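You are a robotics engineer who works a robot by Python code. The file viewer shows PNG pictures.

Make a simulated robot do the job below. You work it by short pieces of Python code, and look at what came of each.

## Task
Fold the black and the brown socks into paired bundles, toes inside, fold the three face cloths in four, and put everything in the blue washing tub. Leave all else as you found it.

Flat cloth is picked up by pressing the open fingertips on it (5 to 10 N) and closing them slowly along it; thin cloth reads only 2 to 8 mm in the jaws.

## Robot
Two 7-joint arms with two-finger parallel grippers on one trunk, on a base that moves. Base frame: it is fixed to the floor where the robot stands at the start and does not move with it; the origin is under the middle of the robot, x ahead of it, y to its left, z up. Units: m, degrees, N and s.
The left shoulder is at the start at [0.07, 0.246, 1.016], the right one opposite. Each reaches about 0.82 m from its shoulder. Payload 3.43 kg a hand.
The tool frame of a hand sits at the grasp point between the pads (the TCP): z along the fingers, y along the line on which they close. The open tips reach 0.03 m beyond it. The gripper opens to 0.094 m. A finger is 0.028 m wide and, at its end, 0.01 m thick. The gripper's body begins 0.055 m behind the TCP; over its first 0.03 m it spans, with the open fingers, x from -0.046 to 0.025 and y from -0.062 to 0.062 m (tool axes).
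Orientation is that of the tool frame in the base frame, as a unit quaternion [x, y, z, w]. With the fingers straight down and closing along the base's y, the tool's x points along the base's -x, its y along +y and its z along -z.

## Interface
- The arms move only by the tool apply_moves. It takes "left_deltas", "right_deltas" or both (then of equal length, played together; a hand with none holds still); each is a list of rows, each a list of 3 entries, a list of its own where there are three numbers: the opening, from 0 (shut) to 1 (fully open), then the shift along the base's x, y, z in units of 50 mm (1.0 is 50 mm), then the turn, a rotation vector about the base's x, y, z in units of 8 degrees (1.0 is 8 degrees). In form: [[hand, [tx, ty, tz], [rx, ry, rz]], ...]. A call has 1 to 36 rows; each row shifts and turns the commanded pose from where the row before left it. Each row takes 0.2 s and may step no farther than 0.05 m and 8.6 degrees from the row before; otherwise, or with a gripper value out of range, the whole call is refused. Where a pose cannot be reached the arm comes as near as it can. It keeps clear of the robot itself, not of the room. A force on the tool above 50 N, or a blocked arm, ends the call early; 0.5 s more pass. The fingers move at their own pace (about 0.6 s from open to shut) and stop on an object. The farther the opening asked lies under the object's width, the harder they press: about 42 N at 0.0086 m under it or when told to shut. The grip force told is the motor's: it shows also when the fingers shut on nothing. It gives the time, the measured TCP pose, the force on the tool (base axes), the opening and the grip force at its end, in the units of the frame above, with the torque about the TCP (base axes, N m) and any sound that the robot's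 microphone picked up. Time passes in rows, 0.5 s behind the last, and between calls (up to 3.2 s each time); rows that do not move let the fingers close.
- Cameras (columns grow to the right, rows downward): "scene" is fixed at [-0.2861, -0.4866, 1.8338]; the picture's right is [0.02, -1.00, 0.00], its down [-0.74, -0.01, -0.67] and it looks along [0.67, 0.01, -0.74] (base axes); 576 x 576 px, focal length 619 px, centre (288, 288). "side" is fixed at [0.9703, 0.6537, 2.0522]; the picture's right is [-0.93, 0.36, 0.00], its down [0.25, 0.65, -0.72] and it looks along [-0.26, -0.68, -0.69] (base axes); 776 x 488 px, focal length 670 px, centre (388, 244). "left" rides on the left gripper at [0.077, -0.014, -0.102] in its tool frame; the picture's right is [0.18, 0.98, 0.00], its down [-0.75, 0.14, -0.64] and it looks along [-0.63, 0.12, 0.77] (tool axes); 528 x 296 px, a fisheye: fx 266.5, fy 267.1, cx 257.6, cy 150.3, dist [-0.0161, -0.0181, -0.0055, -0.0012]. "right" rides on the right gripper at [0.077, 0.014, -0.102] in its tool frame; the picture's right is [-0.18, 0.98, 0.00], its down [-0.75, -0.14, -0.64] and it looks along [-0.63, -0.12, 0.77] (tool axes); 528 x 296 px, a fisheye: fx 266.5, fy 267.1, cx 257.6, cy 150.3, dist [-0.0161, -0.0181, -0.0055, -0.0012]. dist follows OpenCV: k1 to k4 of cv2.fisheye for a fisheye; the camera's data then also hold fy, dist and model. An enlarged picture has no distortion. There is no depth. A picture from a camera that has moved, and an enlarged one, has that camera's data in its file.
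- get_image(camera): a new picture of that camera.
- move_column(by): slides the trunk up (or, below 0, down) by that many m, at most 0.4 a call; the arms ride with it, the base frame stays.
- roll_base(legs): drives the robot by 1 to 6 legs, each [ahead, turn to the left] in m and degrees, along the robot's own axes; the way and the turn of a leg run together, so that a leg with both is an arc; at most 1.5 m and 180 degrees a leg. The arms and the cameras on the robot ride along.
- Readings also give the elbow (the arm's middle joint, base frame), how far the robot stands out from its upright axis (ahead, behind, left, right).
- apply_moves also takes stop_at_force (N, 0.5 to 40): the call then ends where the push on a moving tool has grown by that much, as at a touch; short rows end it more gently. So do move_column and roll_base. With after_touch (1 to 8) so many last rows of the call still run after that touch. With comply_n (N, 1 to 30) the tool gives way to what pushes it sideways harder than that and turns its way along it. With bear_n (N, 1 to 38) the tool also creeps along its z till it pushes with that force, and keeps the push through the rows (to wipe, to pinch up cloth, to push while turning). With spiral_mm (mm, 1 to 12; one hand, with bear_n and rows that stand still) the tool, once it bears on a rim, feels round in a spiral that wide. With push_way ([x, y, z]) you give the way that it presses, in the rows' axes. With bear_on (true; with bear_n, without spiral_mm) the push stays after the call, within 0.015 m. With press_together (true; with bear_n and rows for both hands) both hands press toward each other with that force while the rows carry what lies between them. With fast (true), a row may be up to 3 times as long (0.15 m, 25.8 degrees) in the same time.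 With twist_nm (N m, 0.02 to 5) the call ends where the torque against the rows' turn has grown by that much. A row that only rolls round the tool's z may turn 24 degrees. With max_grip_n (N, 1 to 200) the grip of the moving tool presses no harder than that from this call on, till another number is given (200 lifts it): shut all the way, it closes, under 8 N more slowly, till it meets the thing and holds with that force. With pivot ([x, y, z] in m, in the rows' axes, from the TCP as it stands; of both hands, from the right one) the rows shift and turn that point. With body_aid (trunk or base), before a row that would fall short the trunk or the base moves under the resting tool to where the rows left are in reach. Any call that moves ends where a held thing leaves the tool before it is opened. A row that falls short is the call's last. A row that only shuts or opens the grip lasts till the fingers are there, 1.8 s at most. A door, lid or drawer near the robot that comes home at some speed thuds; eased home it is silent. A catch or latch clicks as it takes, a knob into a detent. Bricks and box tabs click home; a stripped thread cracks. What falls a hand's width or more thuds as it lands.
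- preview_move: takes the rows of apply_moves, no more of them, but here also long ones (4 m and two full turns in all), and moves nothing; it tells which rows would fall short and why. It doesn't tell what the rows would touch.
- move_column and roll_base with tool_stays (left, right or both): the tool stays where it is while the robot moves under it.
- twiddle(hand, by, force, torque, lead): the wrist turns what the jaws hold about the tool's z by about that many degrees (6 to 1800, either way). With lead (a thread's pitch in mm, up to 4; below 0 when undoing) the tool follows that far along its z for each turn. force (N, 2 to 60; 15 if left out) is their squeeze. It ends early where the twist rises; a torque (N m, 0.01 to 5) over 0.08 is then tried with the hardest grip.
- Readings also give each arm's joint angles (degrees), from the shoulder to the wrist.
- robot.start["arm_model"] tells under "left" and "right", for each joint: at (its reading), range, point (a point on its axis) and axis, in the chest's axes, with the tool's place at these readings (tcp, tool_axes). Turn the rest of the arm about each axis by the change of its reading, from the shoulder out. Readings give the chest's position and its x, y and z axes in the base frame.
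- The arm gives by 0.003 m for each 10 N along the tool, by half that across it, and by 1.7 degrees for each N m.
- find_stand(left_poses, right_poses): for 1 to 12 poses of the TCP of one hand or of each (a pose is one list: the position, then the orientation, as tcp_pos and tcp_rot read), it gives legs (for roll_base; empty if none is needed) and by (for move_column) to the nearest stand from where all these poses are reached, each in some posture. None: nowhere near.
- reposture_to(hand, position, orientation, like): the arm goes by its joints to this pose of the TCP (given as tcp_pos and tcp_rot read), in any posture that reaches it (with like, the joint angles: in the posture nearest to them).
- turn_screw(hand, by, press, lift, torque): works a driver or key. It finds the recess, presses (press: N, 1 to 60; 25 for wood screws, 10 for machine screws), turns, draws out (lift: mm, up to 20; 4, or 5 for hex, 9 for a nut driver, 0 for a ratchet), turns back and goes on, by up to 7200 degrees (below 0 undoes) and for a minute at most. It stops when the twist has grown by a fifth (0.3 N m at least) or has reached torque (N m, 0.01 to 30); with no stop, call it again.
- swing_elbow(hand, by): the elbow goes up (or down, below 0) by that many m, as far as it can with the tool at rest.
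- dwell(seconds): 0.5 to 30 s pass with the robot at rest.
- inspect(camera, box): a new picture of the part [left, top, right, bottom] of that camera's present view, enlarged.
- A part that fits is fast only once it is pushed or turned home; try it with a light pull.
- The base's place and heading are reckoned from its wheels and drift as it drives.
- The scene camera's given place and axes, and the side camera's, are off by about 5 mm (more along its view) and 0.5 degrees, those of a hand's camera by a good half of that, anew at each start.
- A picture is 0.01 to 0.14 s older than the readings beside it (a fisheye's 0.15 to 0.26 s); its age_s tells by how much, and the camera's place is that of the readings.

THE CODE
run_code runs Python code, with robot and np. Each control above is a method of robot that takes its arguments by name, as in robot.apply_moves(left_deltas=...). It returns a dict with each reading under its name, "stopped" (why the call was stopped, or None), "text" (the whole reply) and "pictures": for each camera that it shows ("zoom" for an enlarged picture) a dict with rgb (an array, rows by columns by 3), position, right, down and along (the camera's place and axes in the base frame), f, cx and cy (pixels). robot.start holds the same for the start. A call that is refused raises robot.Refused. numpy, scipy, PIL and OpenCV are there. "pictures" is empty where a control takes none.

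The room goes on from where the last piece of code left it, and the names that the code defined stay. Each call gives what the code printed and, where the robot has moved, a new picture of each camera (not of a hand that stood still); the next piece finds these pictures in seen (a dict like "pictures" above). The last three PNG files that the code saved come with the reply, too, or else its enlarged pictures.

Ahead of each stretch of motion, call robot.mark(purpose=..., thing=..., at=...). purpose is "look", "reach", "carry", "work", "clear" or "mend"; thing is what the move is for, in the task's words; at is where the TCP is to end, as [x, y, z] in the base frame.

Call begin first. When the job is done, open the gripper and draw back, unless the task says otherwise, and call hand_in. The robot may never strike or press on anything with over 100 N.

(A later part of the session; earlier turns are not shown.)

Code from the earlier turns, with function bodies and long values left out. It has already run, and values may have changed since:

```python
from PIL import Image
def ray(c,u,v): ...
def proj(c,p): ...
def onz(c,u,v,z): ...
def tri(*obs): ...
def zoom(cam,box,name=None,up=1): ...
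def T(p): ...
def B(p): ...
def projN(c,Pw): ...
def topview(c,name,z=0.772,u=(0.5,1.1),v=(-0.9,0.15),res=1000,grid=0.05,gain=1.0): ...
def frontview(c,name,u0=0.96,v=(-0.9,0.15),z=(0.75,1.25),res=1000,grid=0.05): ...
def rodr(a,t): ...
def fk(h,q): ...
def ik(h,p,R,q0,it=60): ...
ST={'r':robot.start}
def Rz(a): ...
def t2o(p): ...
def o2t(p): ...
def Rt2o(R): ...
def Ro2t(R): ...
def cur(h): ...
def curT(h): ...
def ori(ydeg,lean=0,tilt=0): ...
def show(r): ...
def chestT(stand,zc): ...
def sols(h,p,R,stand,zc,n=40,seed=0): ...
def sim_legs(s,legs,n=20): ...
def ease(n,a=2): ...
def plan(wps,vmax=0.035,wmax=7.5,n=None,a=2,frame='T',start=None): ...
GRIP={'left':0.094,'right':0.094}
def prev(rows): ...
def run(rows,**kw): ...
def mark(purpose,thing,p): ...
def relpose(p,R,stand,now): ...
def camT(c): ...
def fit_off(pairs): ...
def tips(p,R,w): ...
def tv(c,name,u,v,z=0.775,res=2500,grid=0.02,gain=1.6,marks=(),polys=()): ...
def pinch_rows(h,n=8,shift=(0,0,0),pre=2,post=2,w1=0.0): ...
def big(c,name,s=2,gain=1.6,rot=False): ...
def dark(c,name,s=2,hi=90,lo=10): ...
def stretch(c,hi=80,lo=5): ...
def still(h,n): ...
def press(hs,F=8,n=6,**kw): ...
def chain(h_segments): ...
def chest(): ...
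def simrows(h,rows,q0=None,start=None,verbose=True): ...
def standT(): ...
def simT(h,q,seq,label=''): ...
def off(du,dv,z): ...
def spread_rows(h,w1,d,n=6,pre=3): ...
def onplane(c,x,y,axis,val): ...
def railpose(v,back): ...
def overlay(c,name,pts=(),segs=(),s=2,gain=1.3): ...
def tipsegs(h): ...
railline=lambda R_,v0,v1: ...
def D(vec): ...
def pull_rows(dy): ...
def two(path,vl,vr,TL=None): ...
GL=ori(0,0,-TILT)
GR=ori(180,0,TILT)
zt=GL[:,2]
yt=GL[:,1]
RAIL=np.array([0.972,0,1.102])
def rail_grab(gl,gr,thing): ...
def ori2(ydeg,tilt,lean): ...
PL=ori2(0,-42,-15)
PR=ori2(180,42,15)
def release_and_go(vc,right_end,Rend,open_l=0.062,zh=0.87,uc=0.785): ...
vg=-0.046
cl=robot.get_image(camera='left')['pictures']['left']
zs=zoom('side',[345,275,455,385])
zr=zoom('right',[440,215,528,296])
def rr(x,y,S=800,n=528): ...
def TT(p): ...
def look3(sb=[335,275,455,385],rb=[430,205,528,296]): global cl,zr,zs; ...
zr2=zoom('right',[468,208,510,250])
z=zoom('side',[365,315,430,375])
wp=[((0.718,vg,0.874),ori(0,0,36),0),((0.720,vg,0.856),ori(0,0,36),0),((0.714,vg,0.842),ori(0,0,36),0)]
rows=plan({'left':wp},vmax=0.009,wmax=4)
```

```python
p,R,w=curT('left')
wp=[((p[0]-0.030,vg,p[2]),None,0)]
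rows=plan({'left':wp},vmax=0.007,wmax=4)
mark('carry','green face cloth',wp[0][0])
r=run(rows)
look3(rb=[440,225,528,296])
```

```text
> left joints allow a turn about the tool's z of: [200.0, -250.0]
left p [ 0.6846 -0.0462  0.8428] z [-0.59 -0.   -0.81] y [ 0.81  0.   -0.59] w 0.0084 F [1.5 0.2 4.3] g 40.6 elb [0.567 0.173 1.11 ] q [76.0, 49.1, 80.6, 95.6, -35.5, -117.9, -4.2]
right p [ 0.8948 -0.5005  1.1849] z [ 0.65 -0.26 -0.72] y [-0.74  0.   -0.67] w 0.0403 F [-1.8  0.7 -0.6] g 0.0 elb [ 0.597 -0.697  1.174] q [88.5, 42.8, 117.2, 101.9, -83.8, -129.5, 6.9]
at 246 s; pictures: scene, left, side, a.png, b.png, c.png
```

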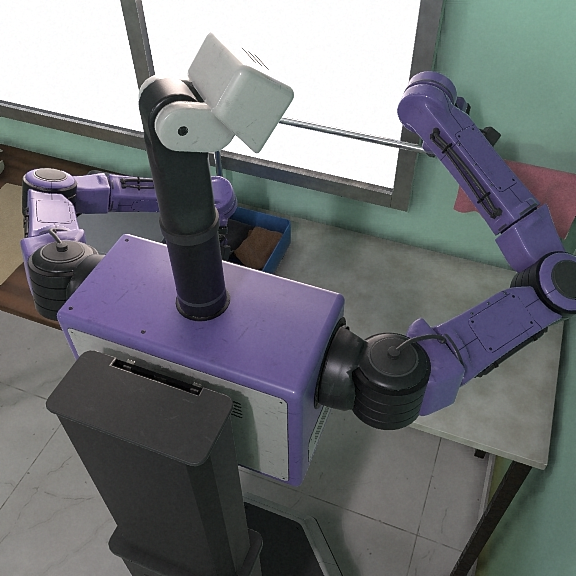

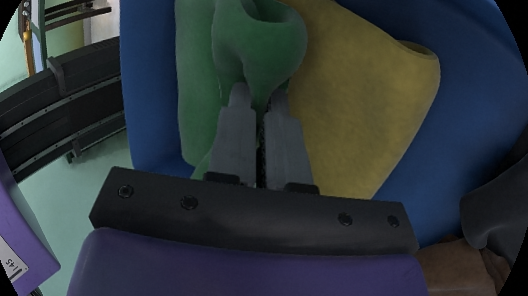

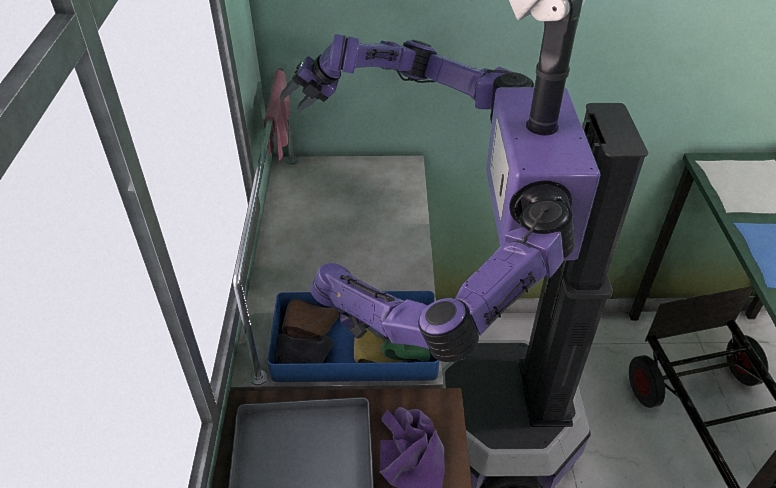

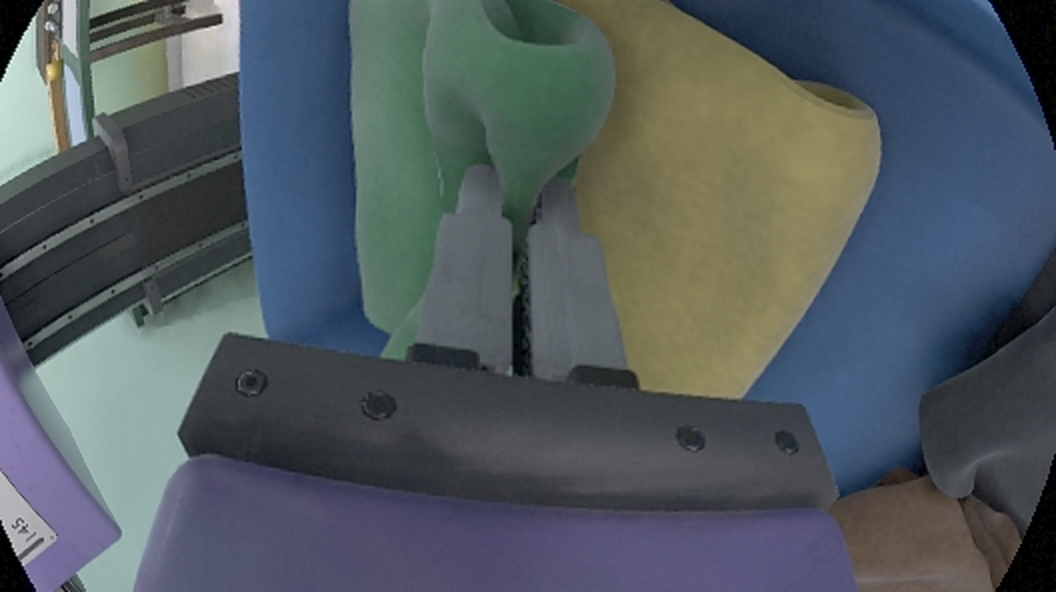

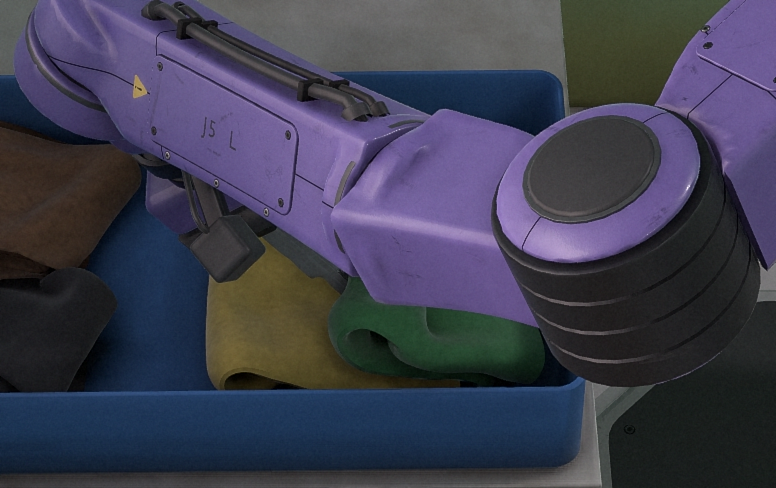

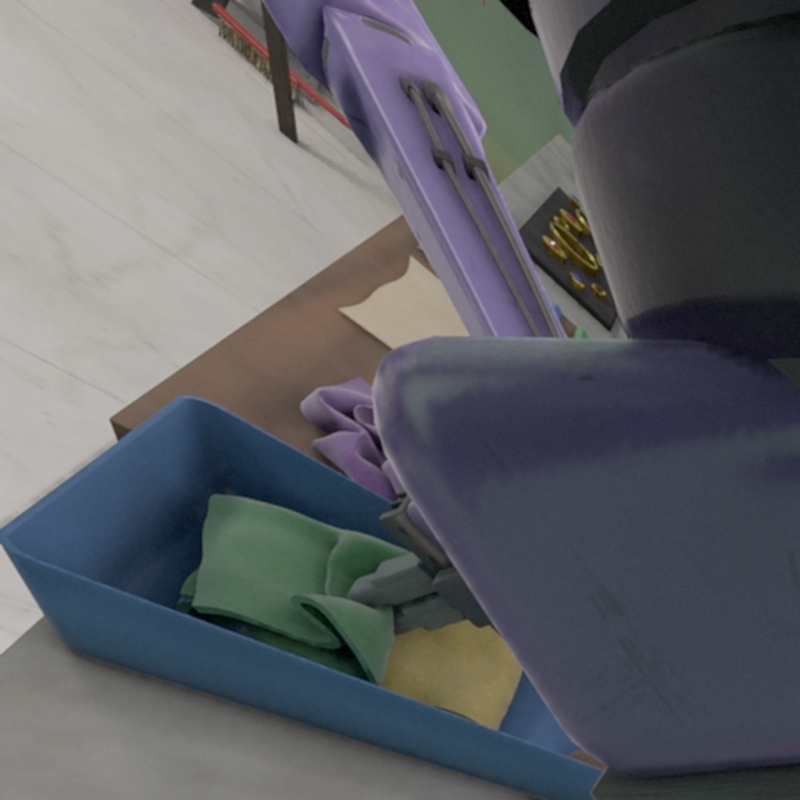

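```python
st,zc=standT(); print(st,zc)
print([l for l in ST['r']['text'].split('\n') if l.startswith('stands')])
print('RAIL',RAIL,'zt',zt,'yt',yt); print(PL.round(2),PR.round(2),GL.round(2),GR.round(2))
st2=st+[0,0,-20]
ztP=PL[:,2]; 
def rp(v,back): return RAIL+[0,v,0]-ztP*back
pr,Rr,_=curT('right')
seq=[(pr,Rr,st,zc),(pr,Rr,st2,zc),(rp(-0.718,0.085),PR,st2,zc),(rp(-0.718,0.021),PR,st2,zc),(rp(-0.718,0.056),PR,st2,zc)]
qr=simT('right',ST['r']['right_joint angles'],seq,'R')
pl,Rl,_=curT('left')
wait=np.array([0.885,-0.335,1.19])
pw,Rw=relpose(wait,PL,st2,st); print('left before turn',pw.round(3),Rw.round(2))
seq=[(pl,Rl,st,zc),(pl-Rl[:,2]*0.04,Rl,st,zc),((0.73,-0.06,0.98),ori(0,0,15),st,zc),(pw,Rw,st,zc),(wait,PL,st2,zc),(rp(-0.553,0.085),PL,st2,zc),(rp(-0.553,0.021),PL,st2,zc)]
ql=simT('left',ST['r']['left_joint angles'],seq,'L')
print([ (j['range']) for j in robot.start['arm_model']['left']['joints']] if 'joints' in robot.start['arm_model']['left'] else robot.start['arm_model']['left'])
```

```text
[ 0.2949 -0.2746  0.1571] 1.1664
['stands out: [0.64, 0.27, 0.52, 0.5]']
RAIL [0.972 0.    1.102] zt [ 0.6691  0.     -0.7431] yt [0.7431 0.     0.6691]
[[ 0.17  0.74  0.65]
 [ 0.97  0.   -0.26]
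 [-0.19  0.67 -0.72]] [[-0.17 -0.74  0.65]
 [-0.97  0.   -0.26]
 [ 0.19 -0.67 -0.72]] [[ 0.    0.74  0.67]
 [ 1.    0.    0.  ]
 [ 0.    0.67 -0.74]] [[-0.   -0.74  0.67]
 [-1.    0.   -0.  ]
 [ 0.   -0.67 -0.74]]
R right -> [ 0.895 -0.5    1.185] elb [ 0.541 -0.652  1.184] minv -0.694 minz 1.174 q [  91.   10.  115.   78.  -97. -115.  -10.] 
R right -> [ 0.917 -0.696  1.163] elb [ 0.497 -0.721  1.163] minv -0.721 minz 1.163 q [  86.   26.  121.   70. -103.  -96.  -40.] 
R right -> [ 0.958 -0.713  1.117] elb [ 0.516 -0.696  1.155] minv -0.716 minz 1.155 q [  85.   20.  119.   55. -109.  -84.  -49.] 
R right -> [ 0.936 -0.704  1.142] elb [ 0.505 -0.711  1.158] minv -0.711 minz 1.156 q [  85.   24.  120.   64. -106.  -91.  -44.] 
left before turn [ 0.87 -0.13  1.19] [[-0.17  0.7   0.7 ]
 [ 0.97  0.25 -0.02]
 [-0.19  0.67 -0.72]]
L left -> [ 0.708 -0.046  0.875] elb [0.577 0.166 1.126] minv 0.166 minz 1.115 q [  81.   47.   80.   92.  -29. -123.   -2.] 
L left -> [ 0.73 -0.06  0.98] elb [0.556 0.191 1.172] minv 0.172 minz 1.135 q [  92.   54.   87.  108.  -36. -120.    5.] 
L left -> [ 0.87 -0.13  1.19] elb [0.583 0.155 1.225] minv 0.155 minz 1.176 q [ 103.   44.  101.  108.  -81. -103.   18.] 
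L left -> [ 0.885 -0.335  1.19 ] elb [0.713 0.03  1.225] minv 0.030 minz 1.225 q [ 103.   44.  101.  108.  -81. -103.   18.] 
L left -> [ 0.917 -0.531  1.163] elb [ 0.712 -0.165  1.226] minv -0.165 minz 1.226 q [101.   5.  97.  65. -93. -94.  13.] 
L left -> [ 0.958 -0.548  1.117] elb [ 0.703 -0.194  1.203] minv -0.194 minz 1.203 q [ 97.  -0.  96.  51. -99. -83.   3.] 
{'at': [130.01, -10.53, 38.45, 51.72, 7.34, -98.65, 66.99], 'range': [[-66.0, 170.0], [-23.0, 147.0], [-147.0, 147.0], [2.0, 144.0], [-164.0, 164.0], [-164.0, 164.0], [-172.0, 172.0]], 'point': [[0.0699, 0.1773, 0.0], [0.0699, 0.2465, 0.0], [0.1353, 0.2306, 0.0549], [0.3003, 0.1755, 0.1631], [0.3951, 0.119, 0.1756], [0.5755, -0.016, 0.1445], [0.5756, -0.016, 0.0895]], 'axis': [[0.0, -1.0, 0.0002], [-0.643, 0.0002, 0.7659], [-0.753, 0.1827, -0.6322], [0.5095, 0.7699, -0.3844], [-0.7934, 0.5932, 0.1365], [-0.7976, -0.3385, 0.4994], [-0.0011, 0.0002, 1.0]], 'slides': [False, False, False, False, False, False, False], 'tcp': [0.5757, -0.016, -0.0455], 'tool_axes': [[-1.0, 0.0, -0.0011], [0.0, 1.0, -0.0002], [0.0011, -0.0002, -1.0]]}
at 246 s; pictures: none, as the robot has not moved
```

```python
p,R,w=curT('left'); GRIP['left']=0.008
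p0=p+np.array([0.006,0,0.004]); p1=p0-R[:,1]*0.008
segs=[({'left':[(p0,None,0.008),(p1,None,0.028)]},dict(n=4,a=0)),
      ({'left':[(p1-R[:,2]*0.035+[0.004,0,0],None,0.030)]},dict(n=4,a=1))]
rows=chain(segs)
# keep the jaws shut during the first small lift
rows['left'][0][0]=0.0; rows['left'][1][0]=0.0
print([round(x[0]*0.094,3) for x in rows['left']])
mark('clear','green face cloth',p1-R[:,2]*0.035)
rows2=None
allrows=chain(segs+[({'left':[((0.74,-0.06,0.98),ori(0,0,17),0.04),((0.815,-0.10,1.115),ori(8,0,-18),0.04),(pw,Rw,0.04)]},dict(vmax=0.04,wmax=8))])
allrows['left'][0][0]=0.0; allrows['left'][1][0]=0.0
print(len(allrows['left'])); simrows('left',allrows['left'])
mark('clear','green face cloth',pw)
r=run(allrows)
zs=zoom('side',[255,275,450,385],'b.png')
zr=zoom('right',[420,225,528,296]); Image.fromarray((255*(zr['rgb']/255.)**(1/1.5)).astype(np.uint8)).rotate(180).resize((800,800),Image.LANCZOS).save('c.png')
z=zoom('side',[355,305,445,375]); Image.fromarray((255*(z['rgb']/255.)**(1/1.6)).astype(np.uint8)).save('a.png')
```

```text
[0.0, 0.0, 0.018, 0.028, 0.028, 0.029, 0.03, 0.03]
21
left elbow min [0.563 0.155 1.111] max [0.583 0.184 1.225] end [0.583 0.155 1.225] q [ 103.   44.  101.  108.  -81. -103.   18.] err 0.0001
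  > left joints allow a turn about the tool's z of: [190.0, -150.0]
left p [ 0.8694 -0.1292  1.1892] z [ 0.69 -0.03 -0.72] y [0.7  0.26 0.66] w 0.0403 F [-0.4 -0.7  0.7] g 0.0 elb [0.582 0.155 1.225] q [103.2, 44.5, 101.3, 107.6, -80.9, -102.5, 18.1]
right p [ 0.8949 -0.5005  1.1848] z [ 0.64 -0.26 -0.72] y [-0.74  0.   -0.67] w 0.0403 F [-1.7  0.8 -1. ] g 0.1 elb [ 0.597 -0.697  1.174] q [88.3, 42.8, 117.1, 102.1, -84.0, -129.3, 6.9]
at 250 s; pictures: scene, left, side, b.png, c.png, a.png
```

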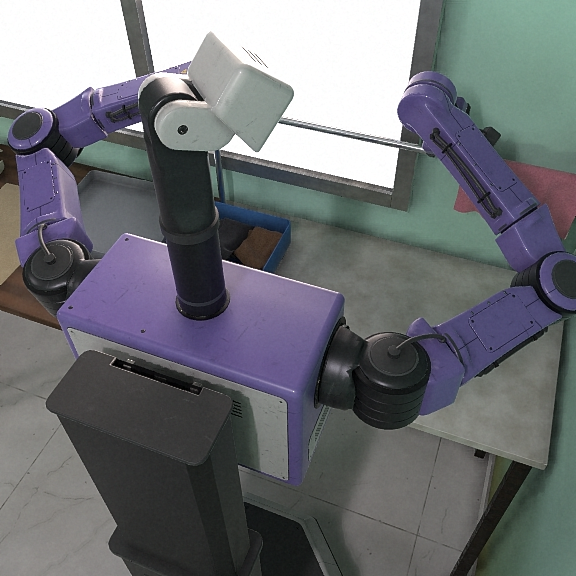

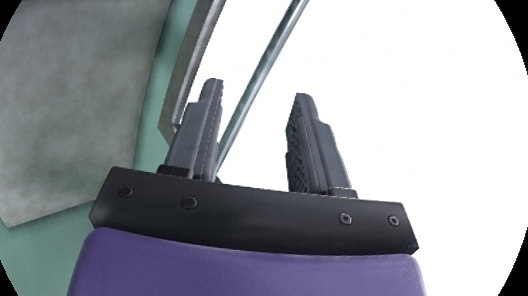

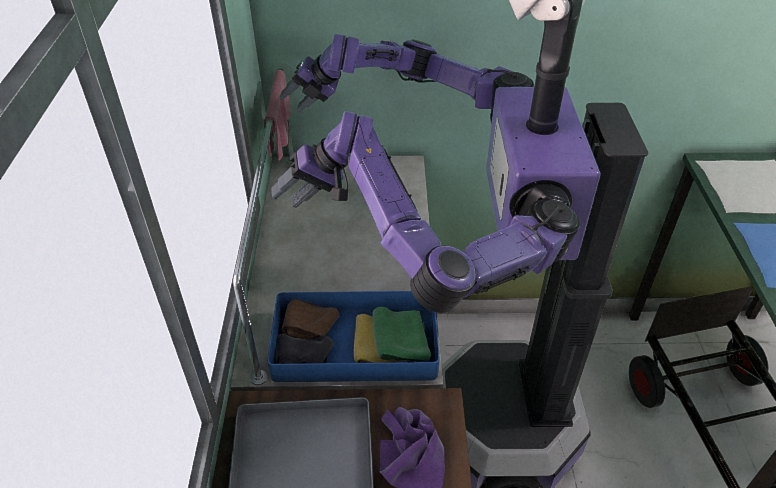

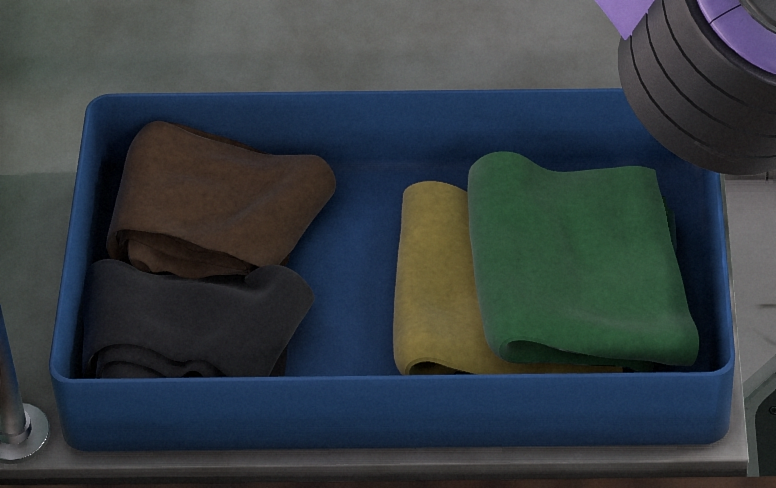

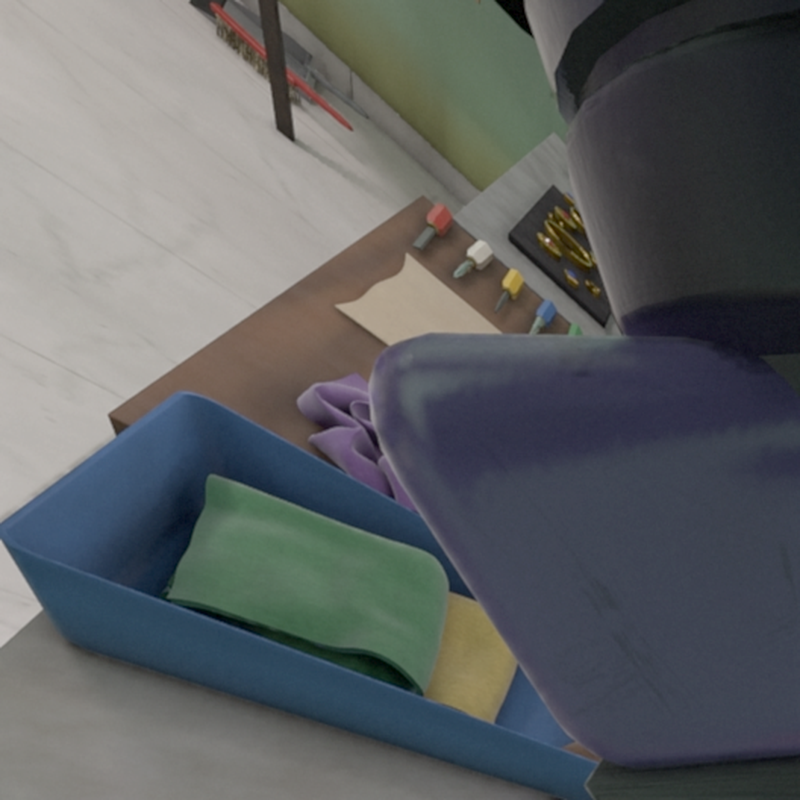

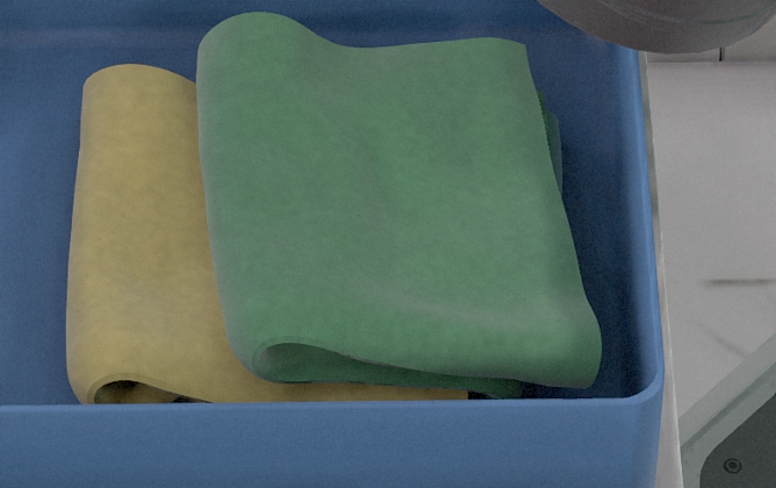

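```python
cr0=camT(robot.get_image(camera='right')['pictures']['right'])
zr0=camT(zoom('right',[170,0,390,200]))
mark('reach','pink face cloth',wait)
r=show(robot.roll_base(legs=[[0,-20]],tool_stays='right'))
print(standT())
cr=robot.get_image(camera='right')['pictures']['right']; cl=robot.get_image(camera='left')['pictures']['left']
overlay(cr,'a.png',pts=[RAIL+[0,-0.518,0.008]],segs=railline(RAIL,-0.8,0.0)+tipsegs('right'))
overlay(cl,'b.png',segs=railline(RAIL,-0.8,0.04)+tipsegs('left'))
```

```text
left p [ 0.8839 -0.3384  1.1893] z [ 0.64 -0.26 -0.72] y [ 0.75 -0.01  0.67] w 0.0403 F [-0.4 -1.1  0.4] g 0.0 elb [0.714 0.028 1.224] q [103.2, 44.6, 101.4, 107.7, -80.9, -102.6, 18.0]
right p [ 0.8934 -0.5046  1.1843] z [ 0.65 -0.26 -0.72] y [-0.74  0.01 -0.67] w 0.0403 F [-0.3 -0.1 -1.7] g 0.0 elb [ 0.537 -0.656  1.186] q [91.6, 10.8, 114.0, 77.7, -96.6, -114.2, -9.7]
(array([  0.2951,  -0.2744, -20.4429]), np.float64(1.1662))
at 254 s; pictures: scene, right, left, side, a.png, b.png
```

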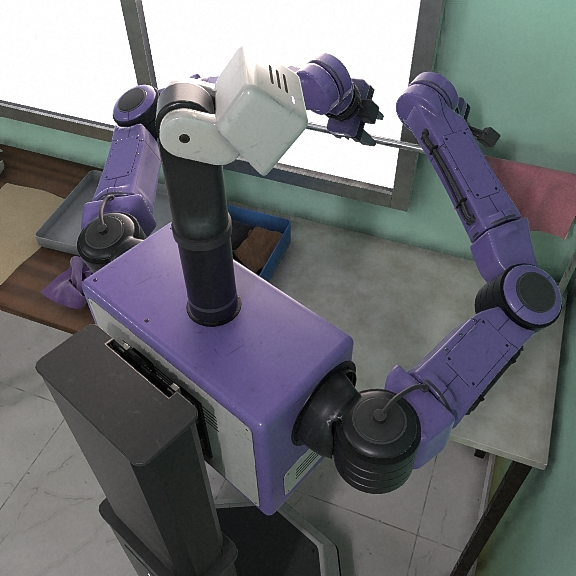

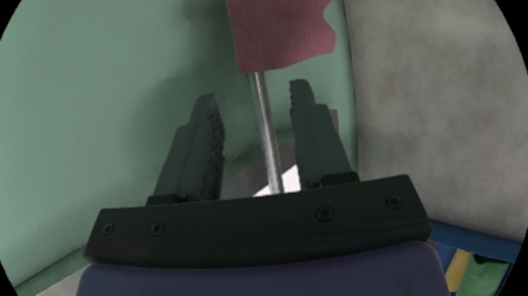

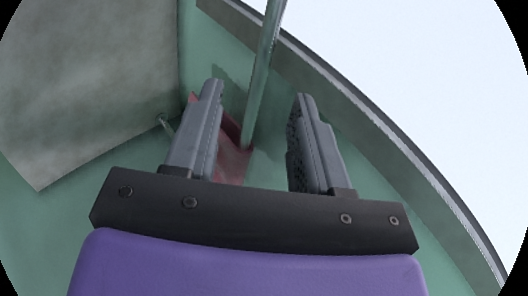

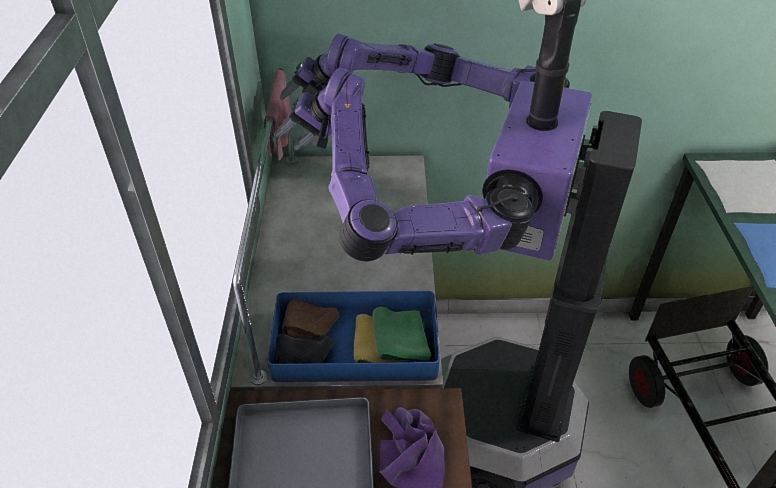

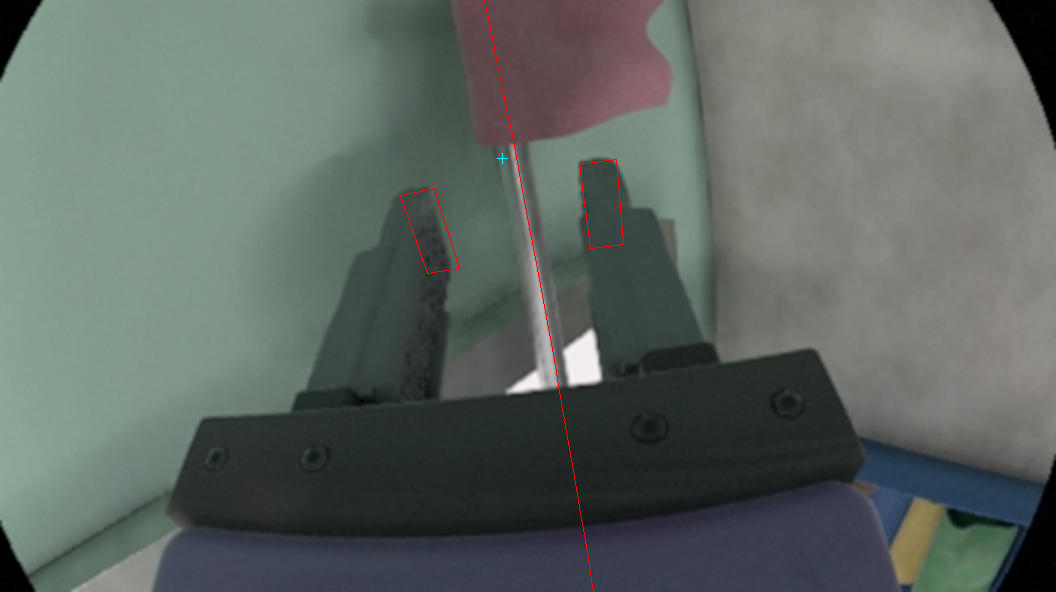

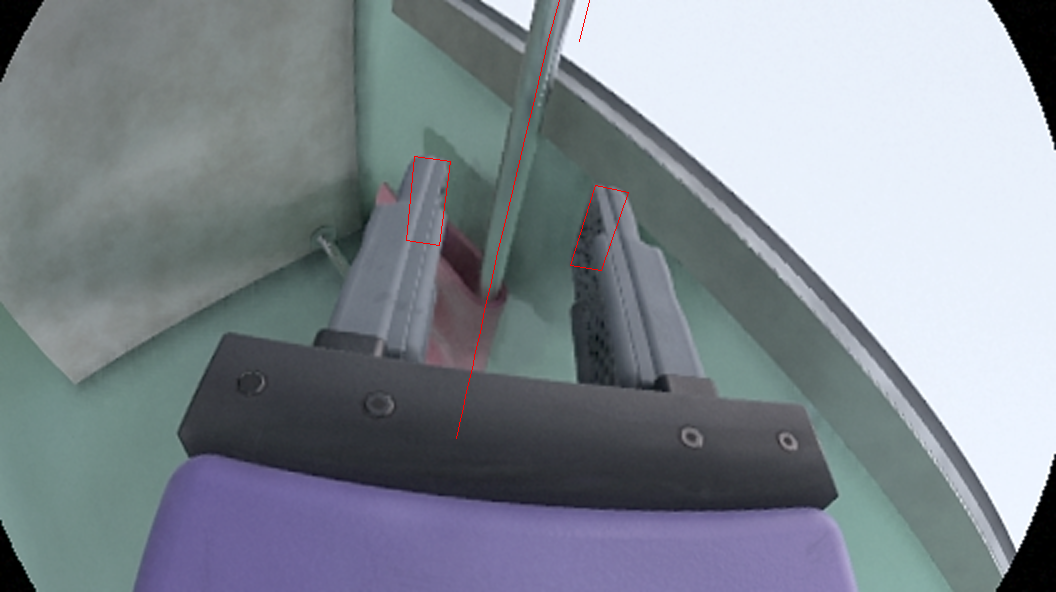

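```python
st,zc=standT(); pr=curT('right')[0]
fit_off([(st[:2],st[:2]),((0.8945,-0.5015),pr[:2])])
GL,GR=PL.copy(),PR.copy(); zt=PL[:,2].copy(); yt=PL[:,1].copy()
vl_,vr_=-0.555,-0.719
gl=railpose(vl_,0.021); gr=railpose(vr_,0.021)
# centre the pads (not the leaned axis) on the grip places
print(gl,gr)
pre_l=gl-zt*0.06; pre_r=gr-zt*0.06
pl=curT('left')[0]; pr=curT('right')[0]
rows=plan({'left':[((0.897,-0.46,1.183),GL,0.04),(pre_l,GL,0.04)],'right':[((0.903,-0.625,1.177),GR,0.04),(pre_r,GR,0.04)]},vmax=0.03)
simrows('left',rows['left']); simrows('right',rows['right']); print(len(rows['left']))
pv=robot.preview_move(left_deltas=rows['left'],right_deltas=rows['right']); print(pv['text'])
```

```text
res [[0.0, -0.0], [-0.0, 0.0]]
{'yaw': np.float64(-1.0498661159761098), 't': array([-0.0002,  0.0135,  0.    ])}
[ 0.9584 -0.5496  1.1171] [ 0.9584 -0.7136  1.1171]
left elbow min [ 0.711 -0.168  1.224] max [0.728 0.021 1.234] end [ 0.711 -0.168  1.224] q [101.   5.  97.  64. -93. -93.  12.] err 0.0002
right elbow min [ 0.497 -0.72   1.164] max [ 0.537 -0.66   1.185] end [ 0.497 -0.72   1.164] q [  86.   26.  120.   69. -103.  -95.  -40.] err 0.0001
9
every row is in reach
at 254 s; pictures: scene, side
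```

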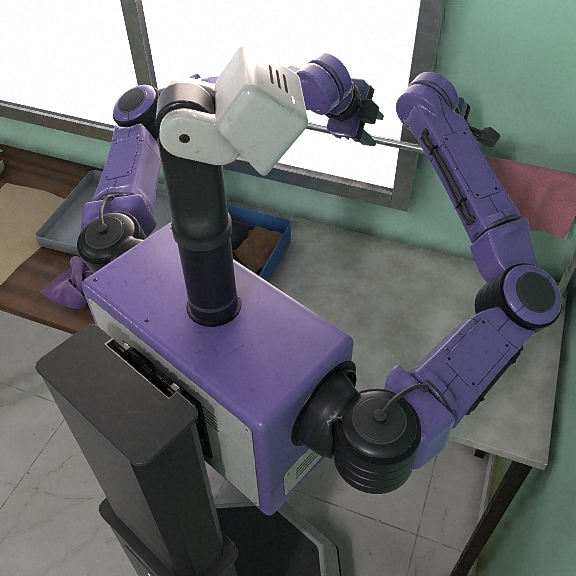

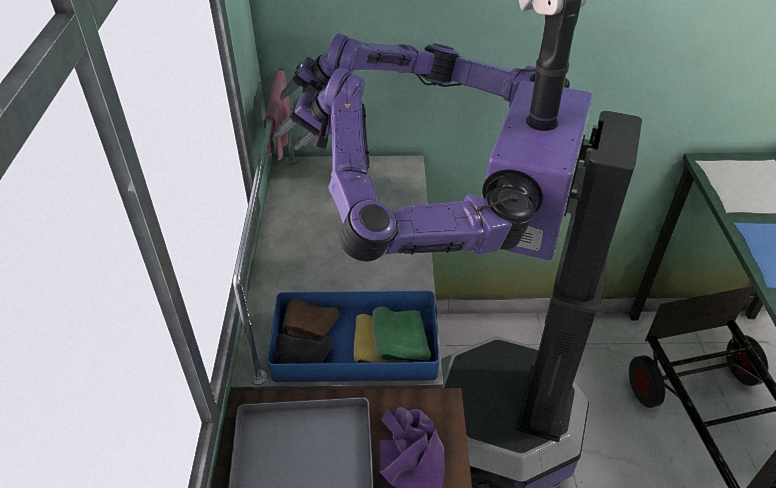

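```python
mark('reach','pink face cloth',gl)
r=run(rows)
cr=robot.get_image(camera='right')['pictures']['right']; cl=robot.get_image(camera='left')['pictures']['left']
ft=lambda g,G:[np.vstack([t,t[:1]]) for t in tips(g,G,0.022)]
overlay(cr,'a.png',pts=[RAIL+[0,-0.753,0.0]-zt*0.009,RAIL+[0,vr_,0]],segs=railline(RAIL,-0.8,-0.3)+tipsegs('right')+ft(gr,GR))
overlay(cl,'b.png',pts=[RAIL+[0,-0.520,0.0]-zt*0.009,RAIL+[0,vl_,0]],segs=railline(RAIL,-0.8,-0.3)+tipsegs('left')+ft(gl,GL))
zoom('side',[250,20,560,190],'c.png')
```

```text
> left joints allow a turn about the tool's z of: [180.0, -160.0]
  > right joints allow a turn about the tool's z of: [210.0, -130.0]
left p [ 0.9196 -0.5342  1.1605] z [ 0.65 -0.26 -0.72] y [ 0.74 -0.    0.67] w 0.0403 F [-0.9 -0.5  0.3] g 0.1 elb [ 0.711 -0.167  1.225] q [101.0, 5.0, 96.8, 63.9, -93.1, -92.6, 12.0]
right p [ 0.9194 -0.6985  1.1597] z [ 0.65 -0.25 -0.72] y [-0.74 -0.01 -0.67] w 0.0403 F [-0.6  1.3 -1. ] g 0.0 elb [ 0.496 -0.722  1.164] q [86.5, 26.6, 119.2, 69.2, -102.7, -94.7, -40.6]
at 257 s; pictures: scene, right, left, side, a.png, b.png, c.png
```

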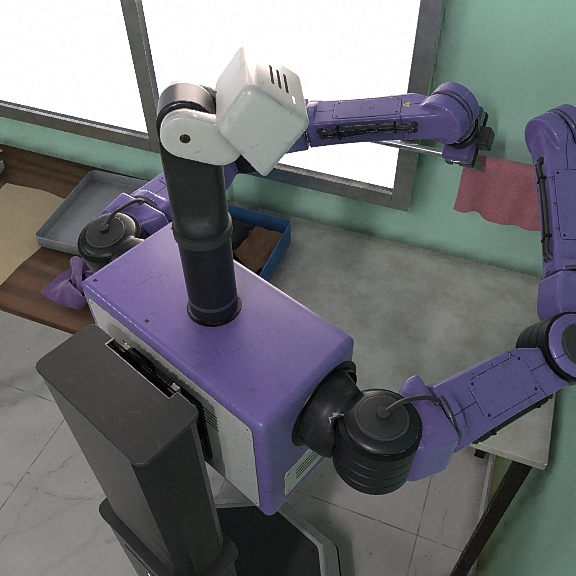

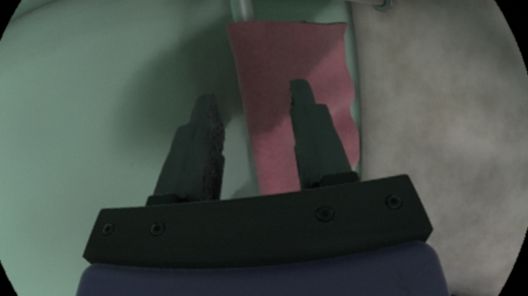

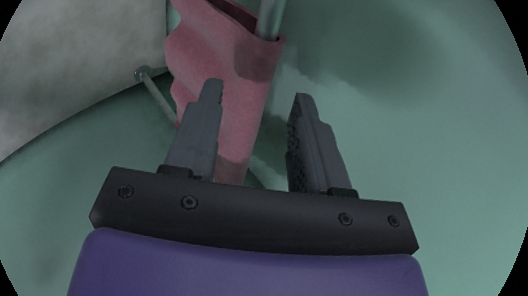

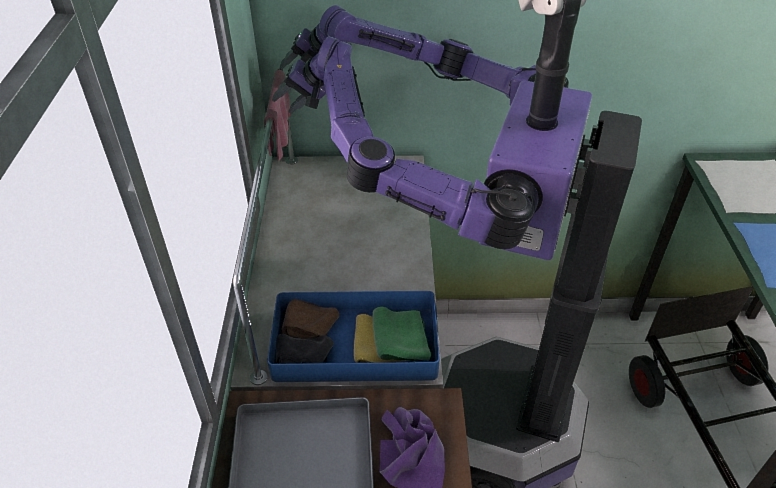

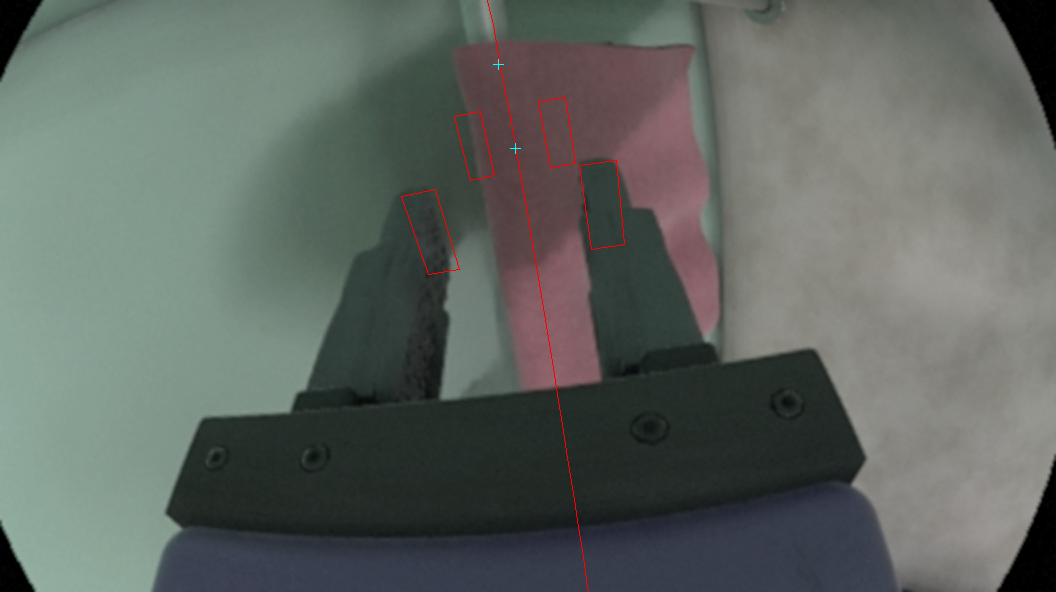

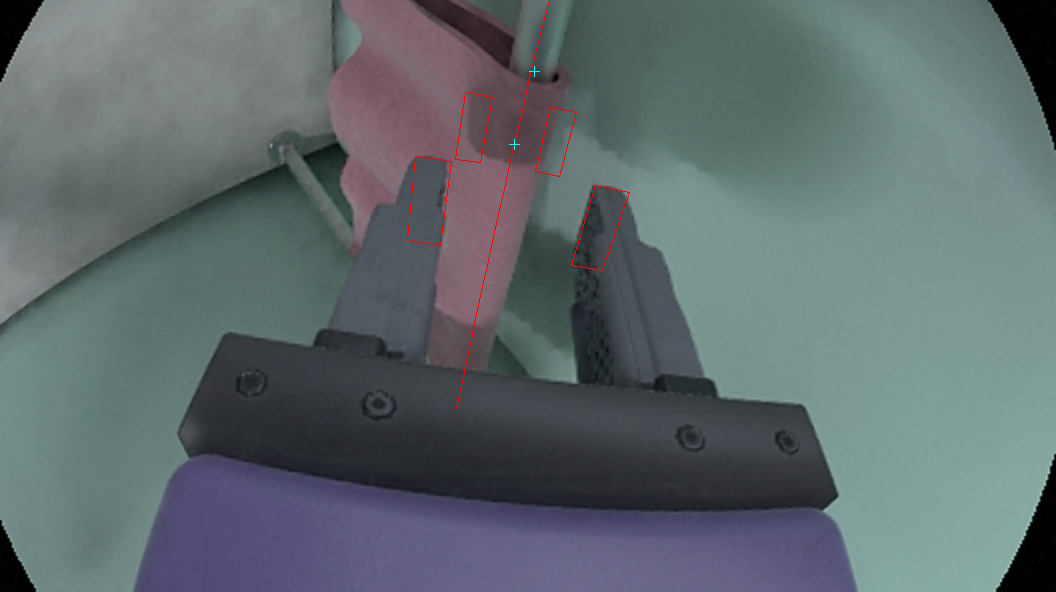

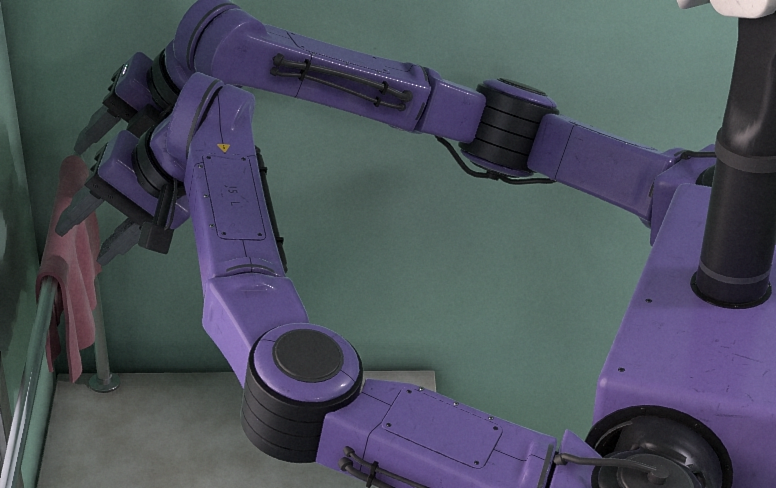

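```python
zs=zoom('side',[255,90,315,170]); Image.fromarray((255*(zs['rgb']/255.)**(1/1.6)).astype(np.uint8)).save('a.png')
zc_=zoom('scene',[440,140,560,250]); Image.fromarray((255*(zc_['rgb']/255.)**(1/1.3)).astype(np.uint8)).save('b.png')
zr=zoom('right',[215,0,375,130]); Image.fromarray((255*(zr['rgb']/255.)**(1/1.6)).astype(np.uint8)).save('c.png')
```

```text
at 257 s; pictures: a.png, b.png, c.png
```

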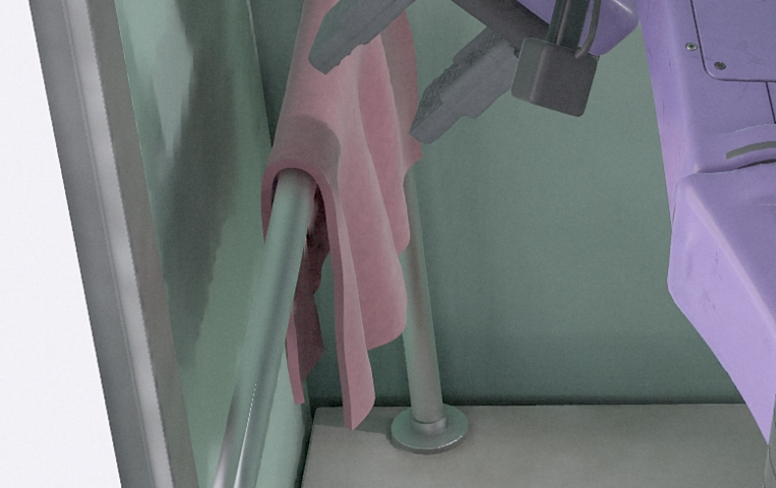

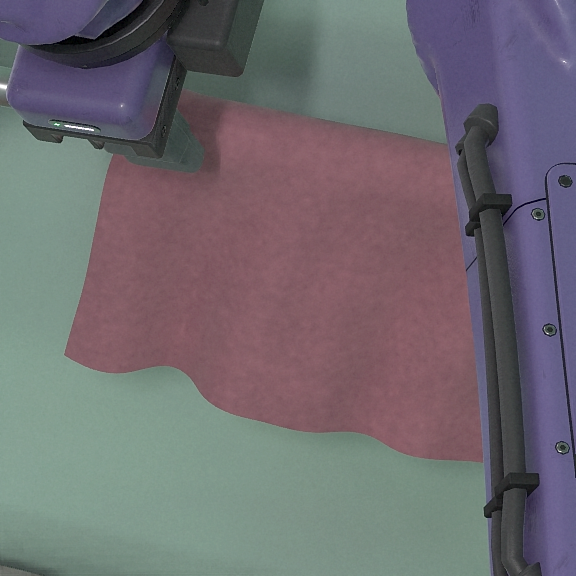

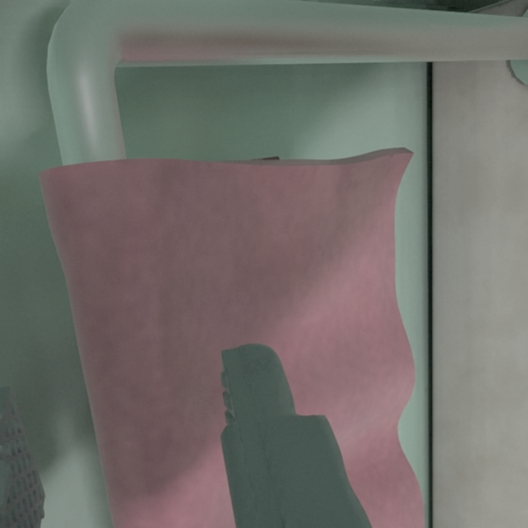

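```python
vl_,vr_=-0.559,-0.724
gl=railpose(vl_,0.021); gr=railpose(vr_,0.021)
rows=plan({'left':[(gl-zt*0.033,GL,0.04),(gl,GL,0.04)],'right':[(gr-zt*0.033,GR,0.04),(gr,GR,0.04)]},vmax=0.014)
simrows('right',rows['right']); simrows('left',rows['left'])
mark('reach','pink face cloth',gl)
r=run(rows,stop_at_force=10)
cr=robot.get_image(camera='right')['pictures']['right']; cl=robot.get_image(camera='left')['pictures']['left']
overlay(cr,'a.png',segs=railline(RAIL,-0.8,-0.5)+tipsegs('right'))
overlay(cl,'b.png',segs=railline(RAIL,-0.8,-0.4)+tipsegs('left'))
zs=zoom('side',[250,70,320,150]); Image.fromarray((255*(zs['rgb']/255.)**(1/1.6)).astype(np.uint8)).save('c.png')
```

```text
right elbow min [ 0.497 -0.721  1.158] max [ 0.515 -0.697  1.163] end [ 0.515 -0.697  1.158] q [  86.   20.  118.   54. -108.  -83.  -50.] err 0.0001
left elbow min [ 0.7   -0.201  1.204] max [ 0.711 -0.17   1.224] end [ 0.7   -0.201  1.204] q [ 97.  -2.  95.  49. -98. -83.   3.] err 0.0001
  > left joints allow a turn about the tool's z of: [170.0, -170.0]
  > right joints allow a turn about the tool's z of: [220.0, -120.0]
left p [ 0.9584 -0.5533  1.117 ] z [ 0.65 -0.26 -0.72] y [0.74 0.   0.67] w 0.0403 F [-0.9 -0.7  0.6] g 0.1 elb [ 0.7   -0.2    1.206] q [96.9, -1.8, 94.8, 49.0, -98.5, -82.4, 3.1]
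right p [ 0.9585 -0.7182  1.1171] z [ 0.65 -0.26 -0.72] y [-0.74  0.   -0.67] w 0.0403 F [-0.8  0.4 -0.9] g 0.0 elb [ 0.515 -0.697  1.157] q [84.8, 20.3, 118.4, 54.8, -109.3, -83.5, -49.6]
at 261 s; pictures: scene, right, left, side, a.png, b.png, c.png
```

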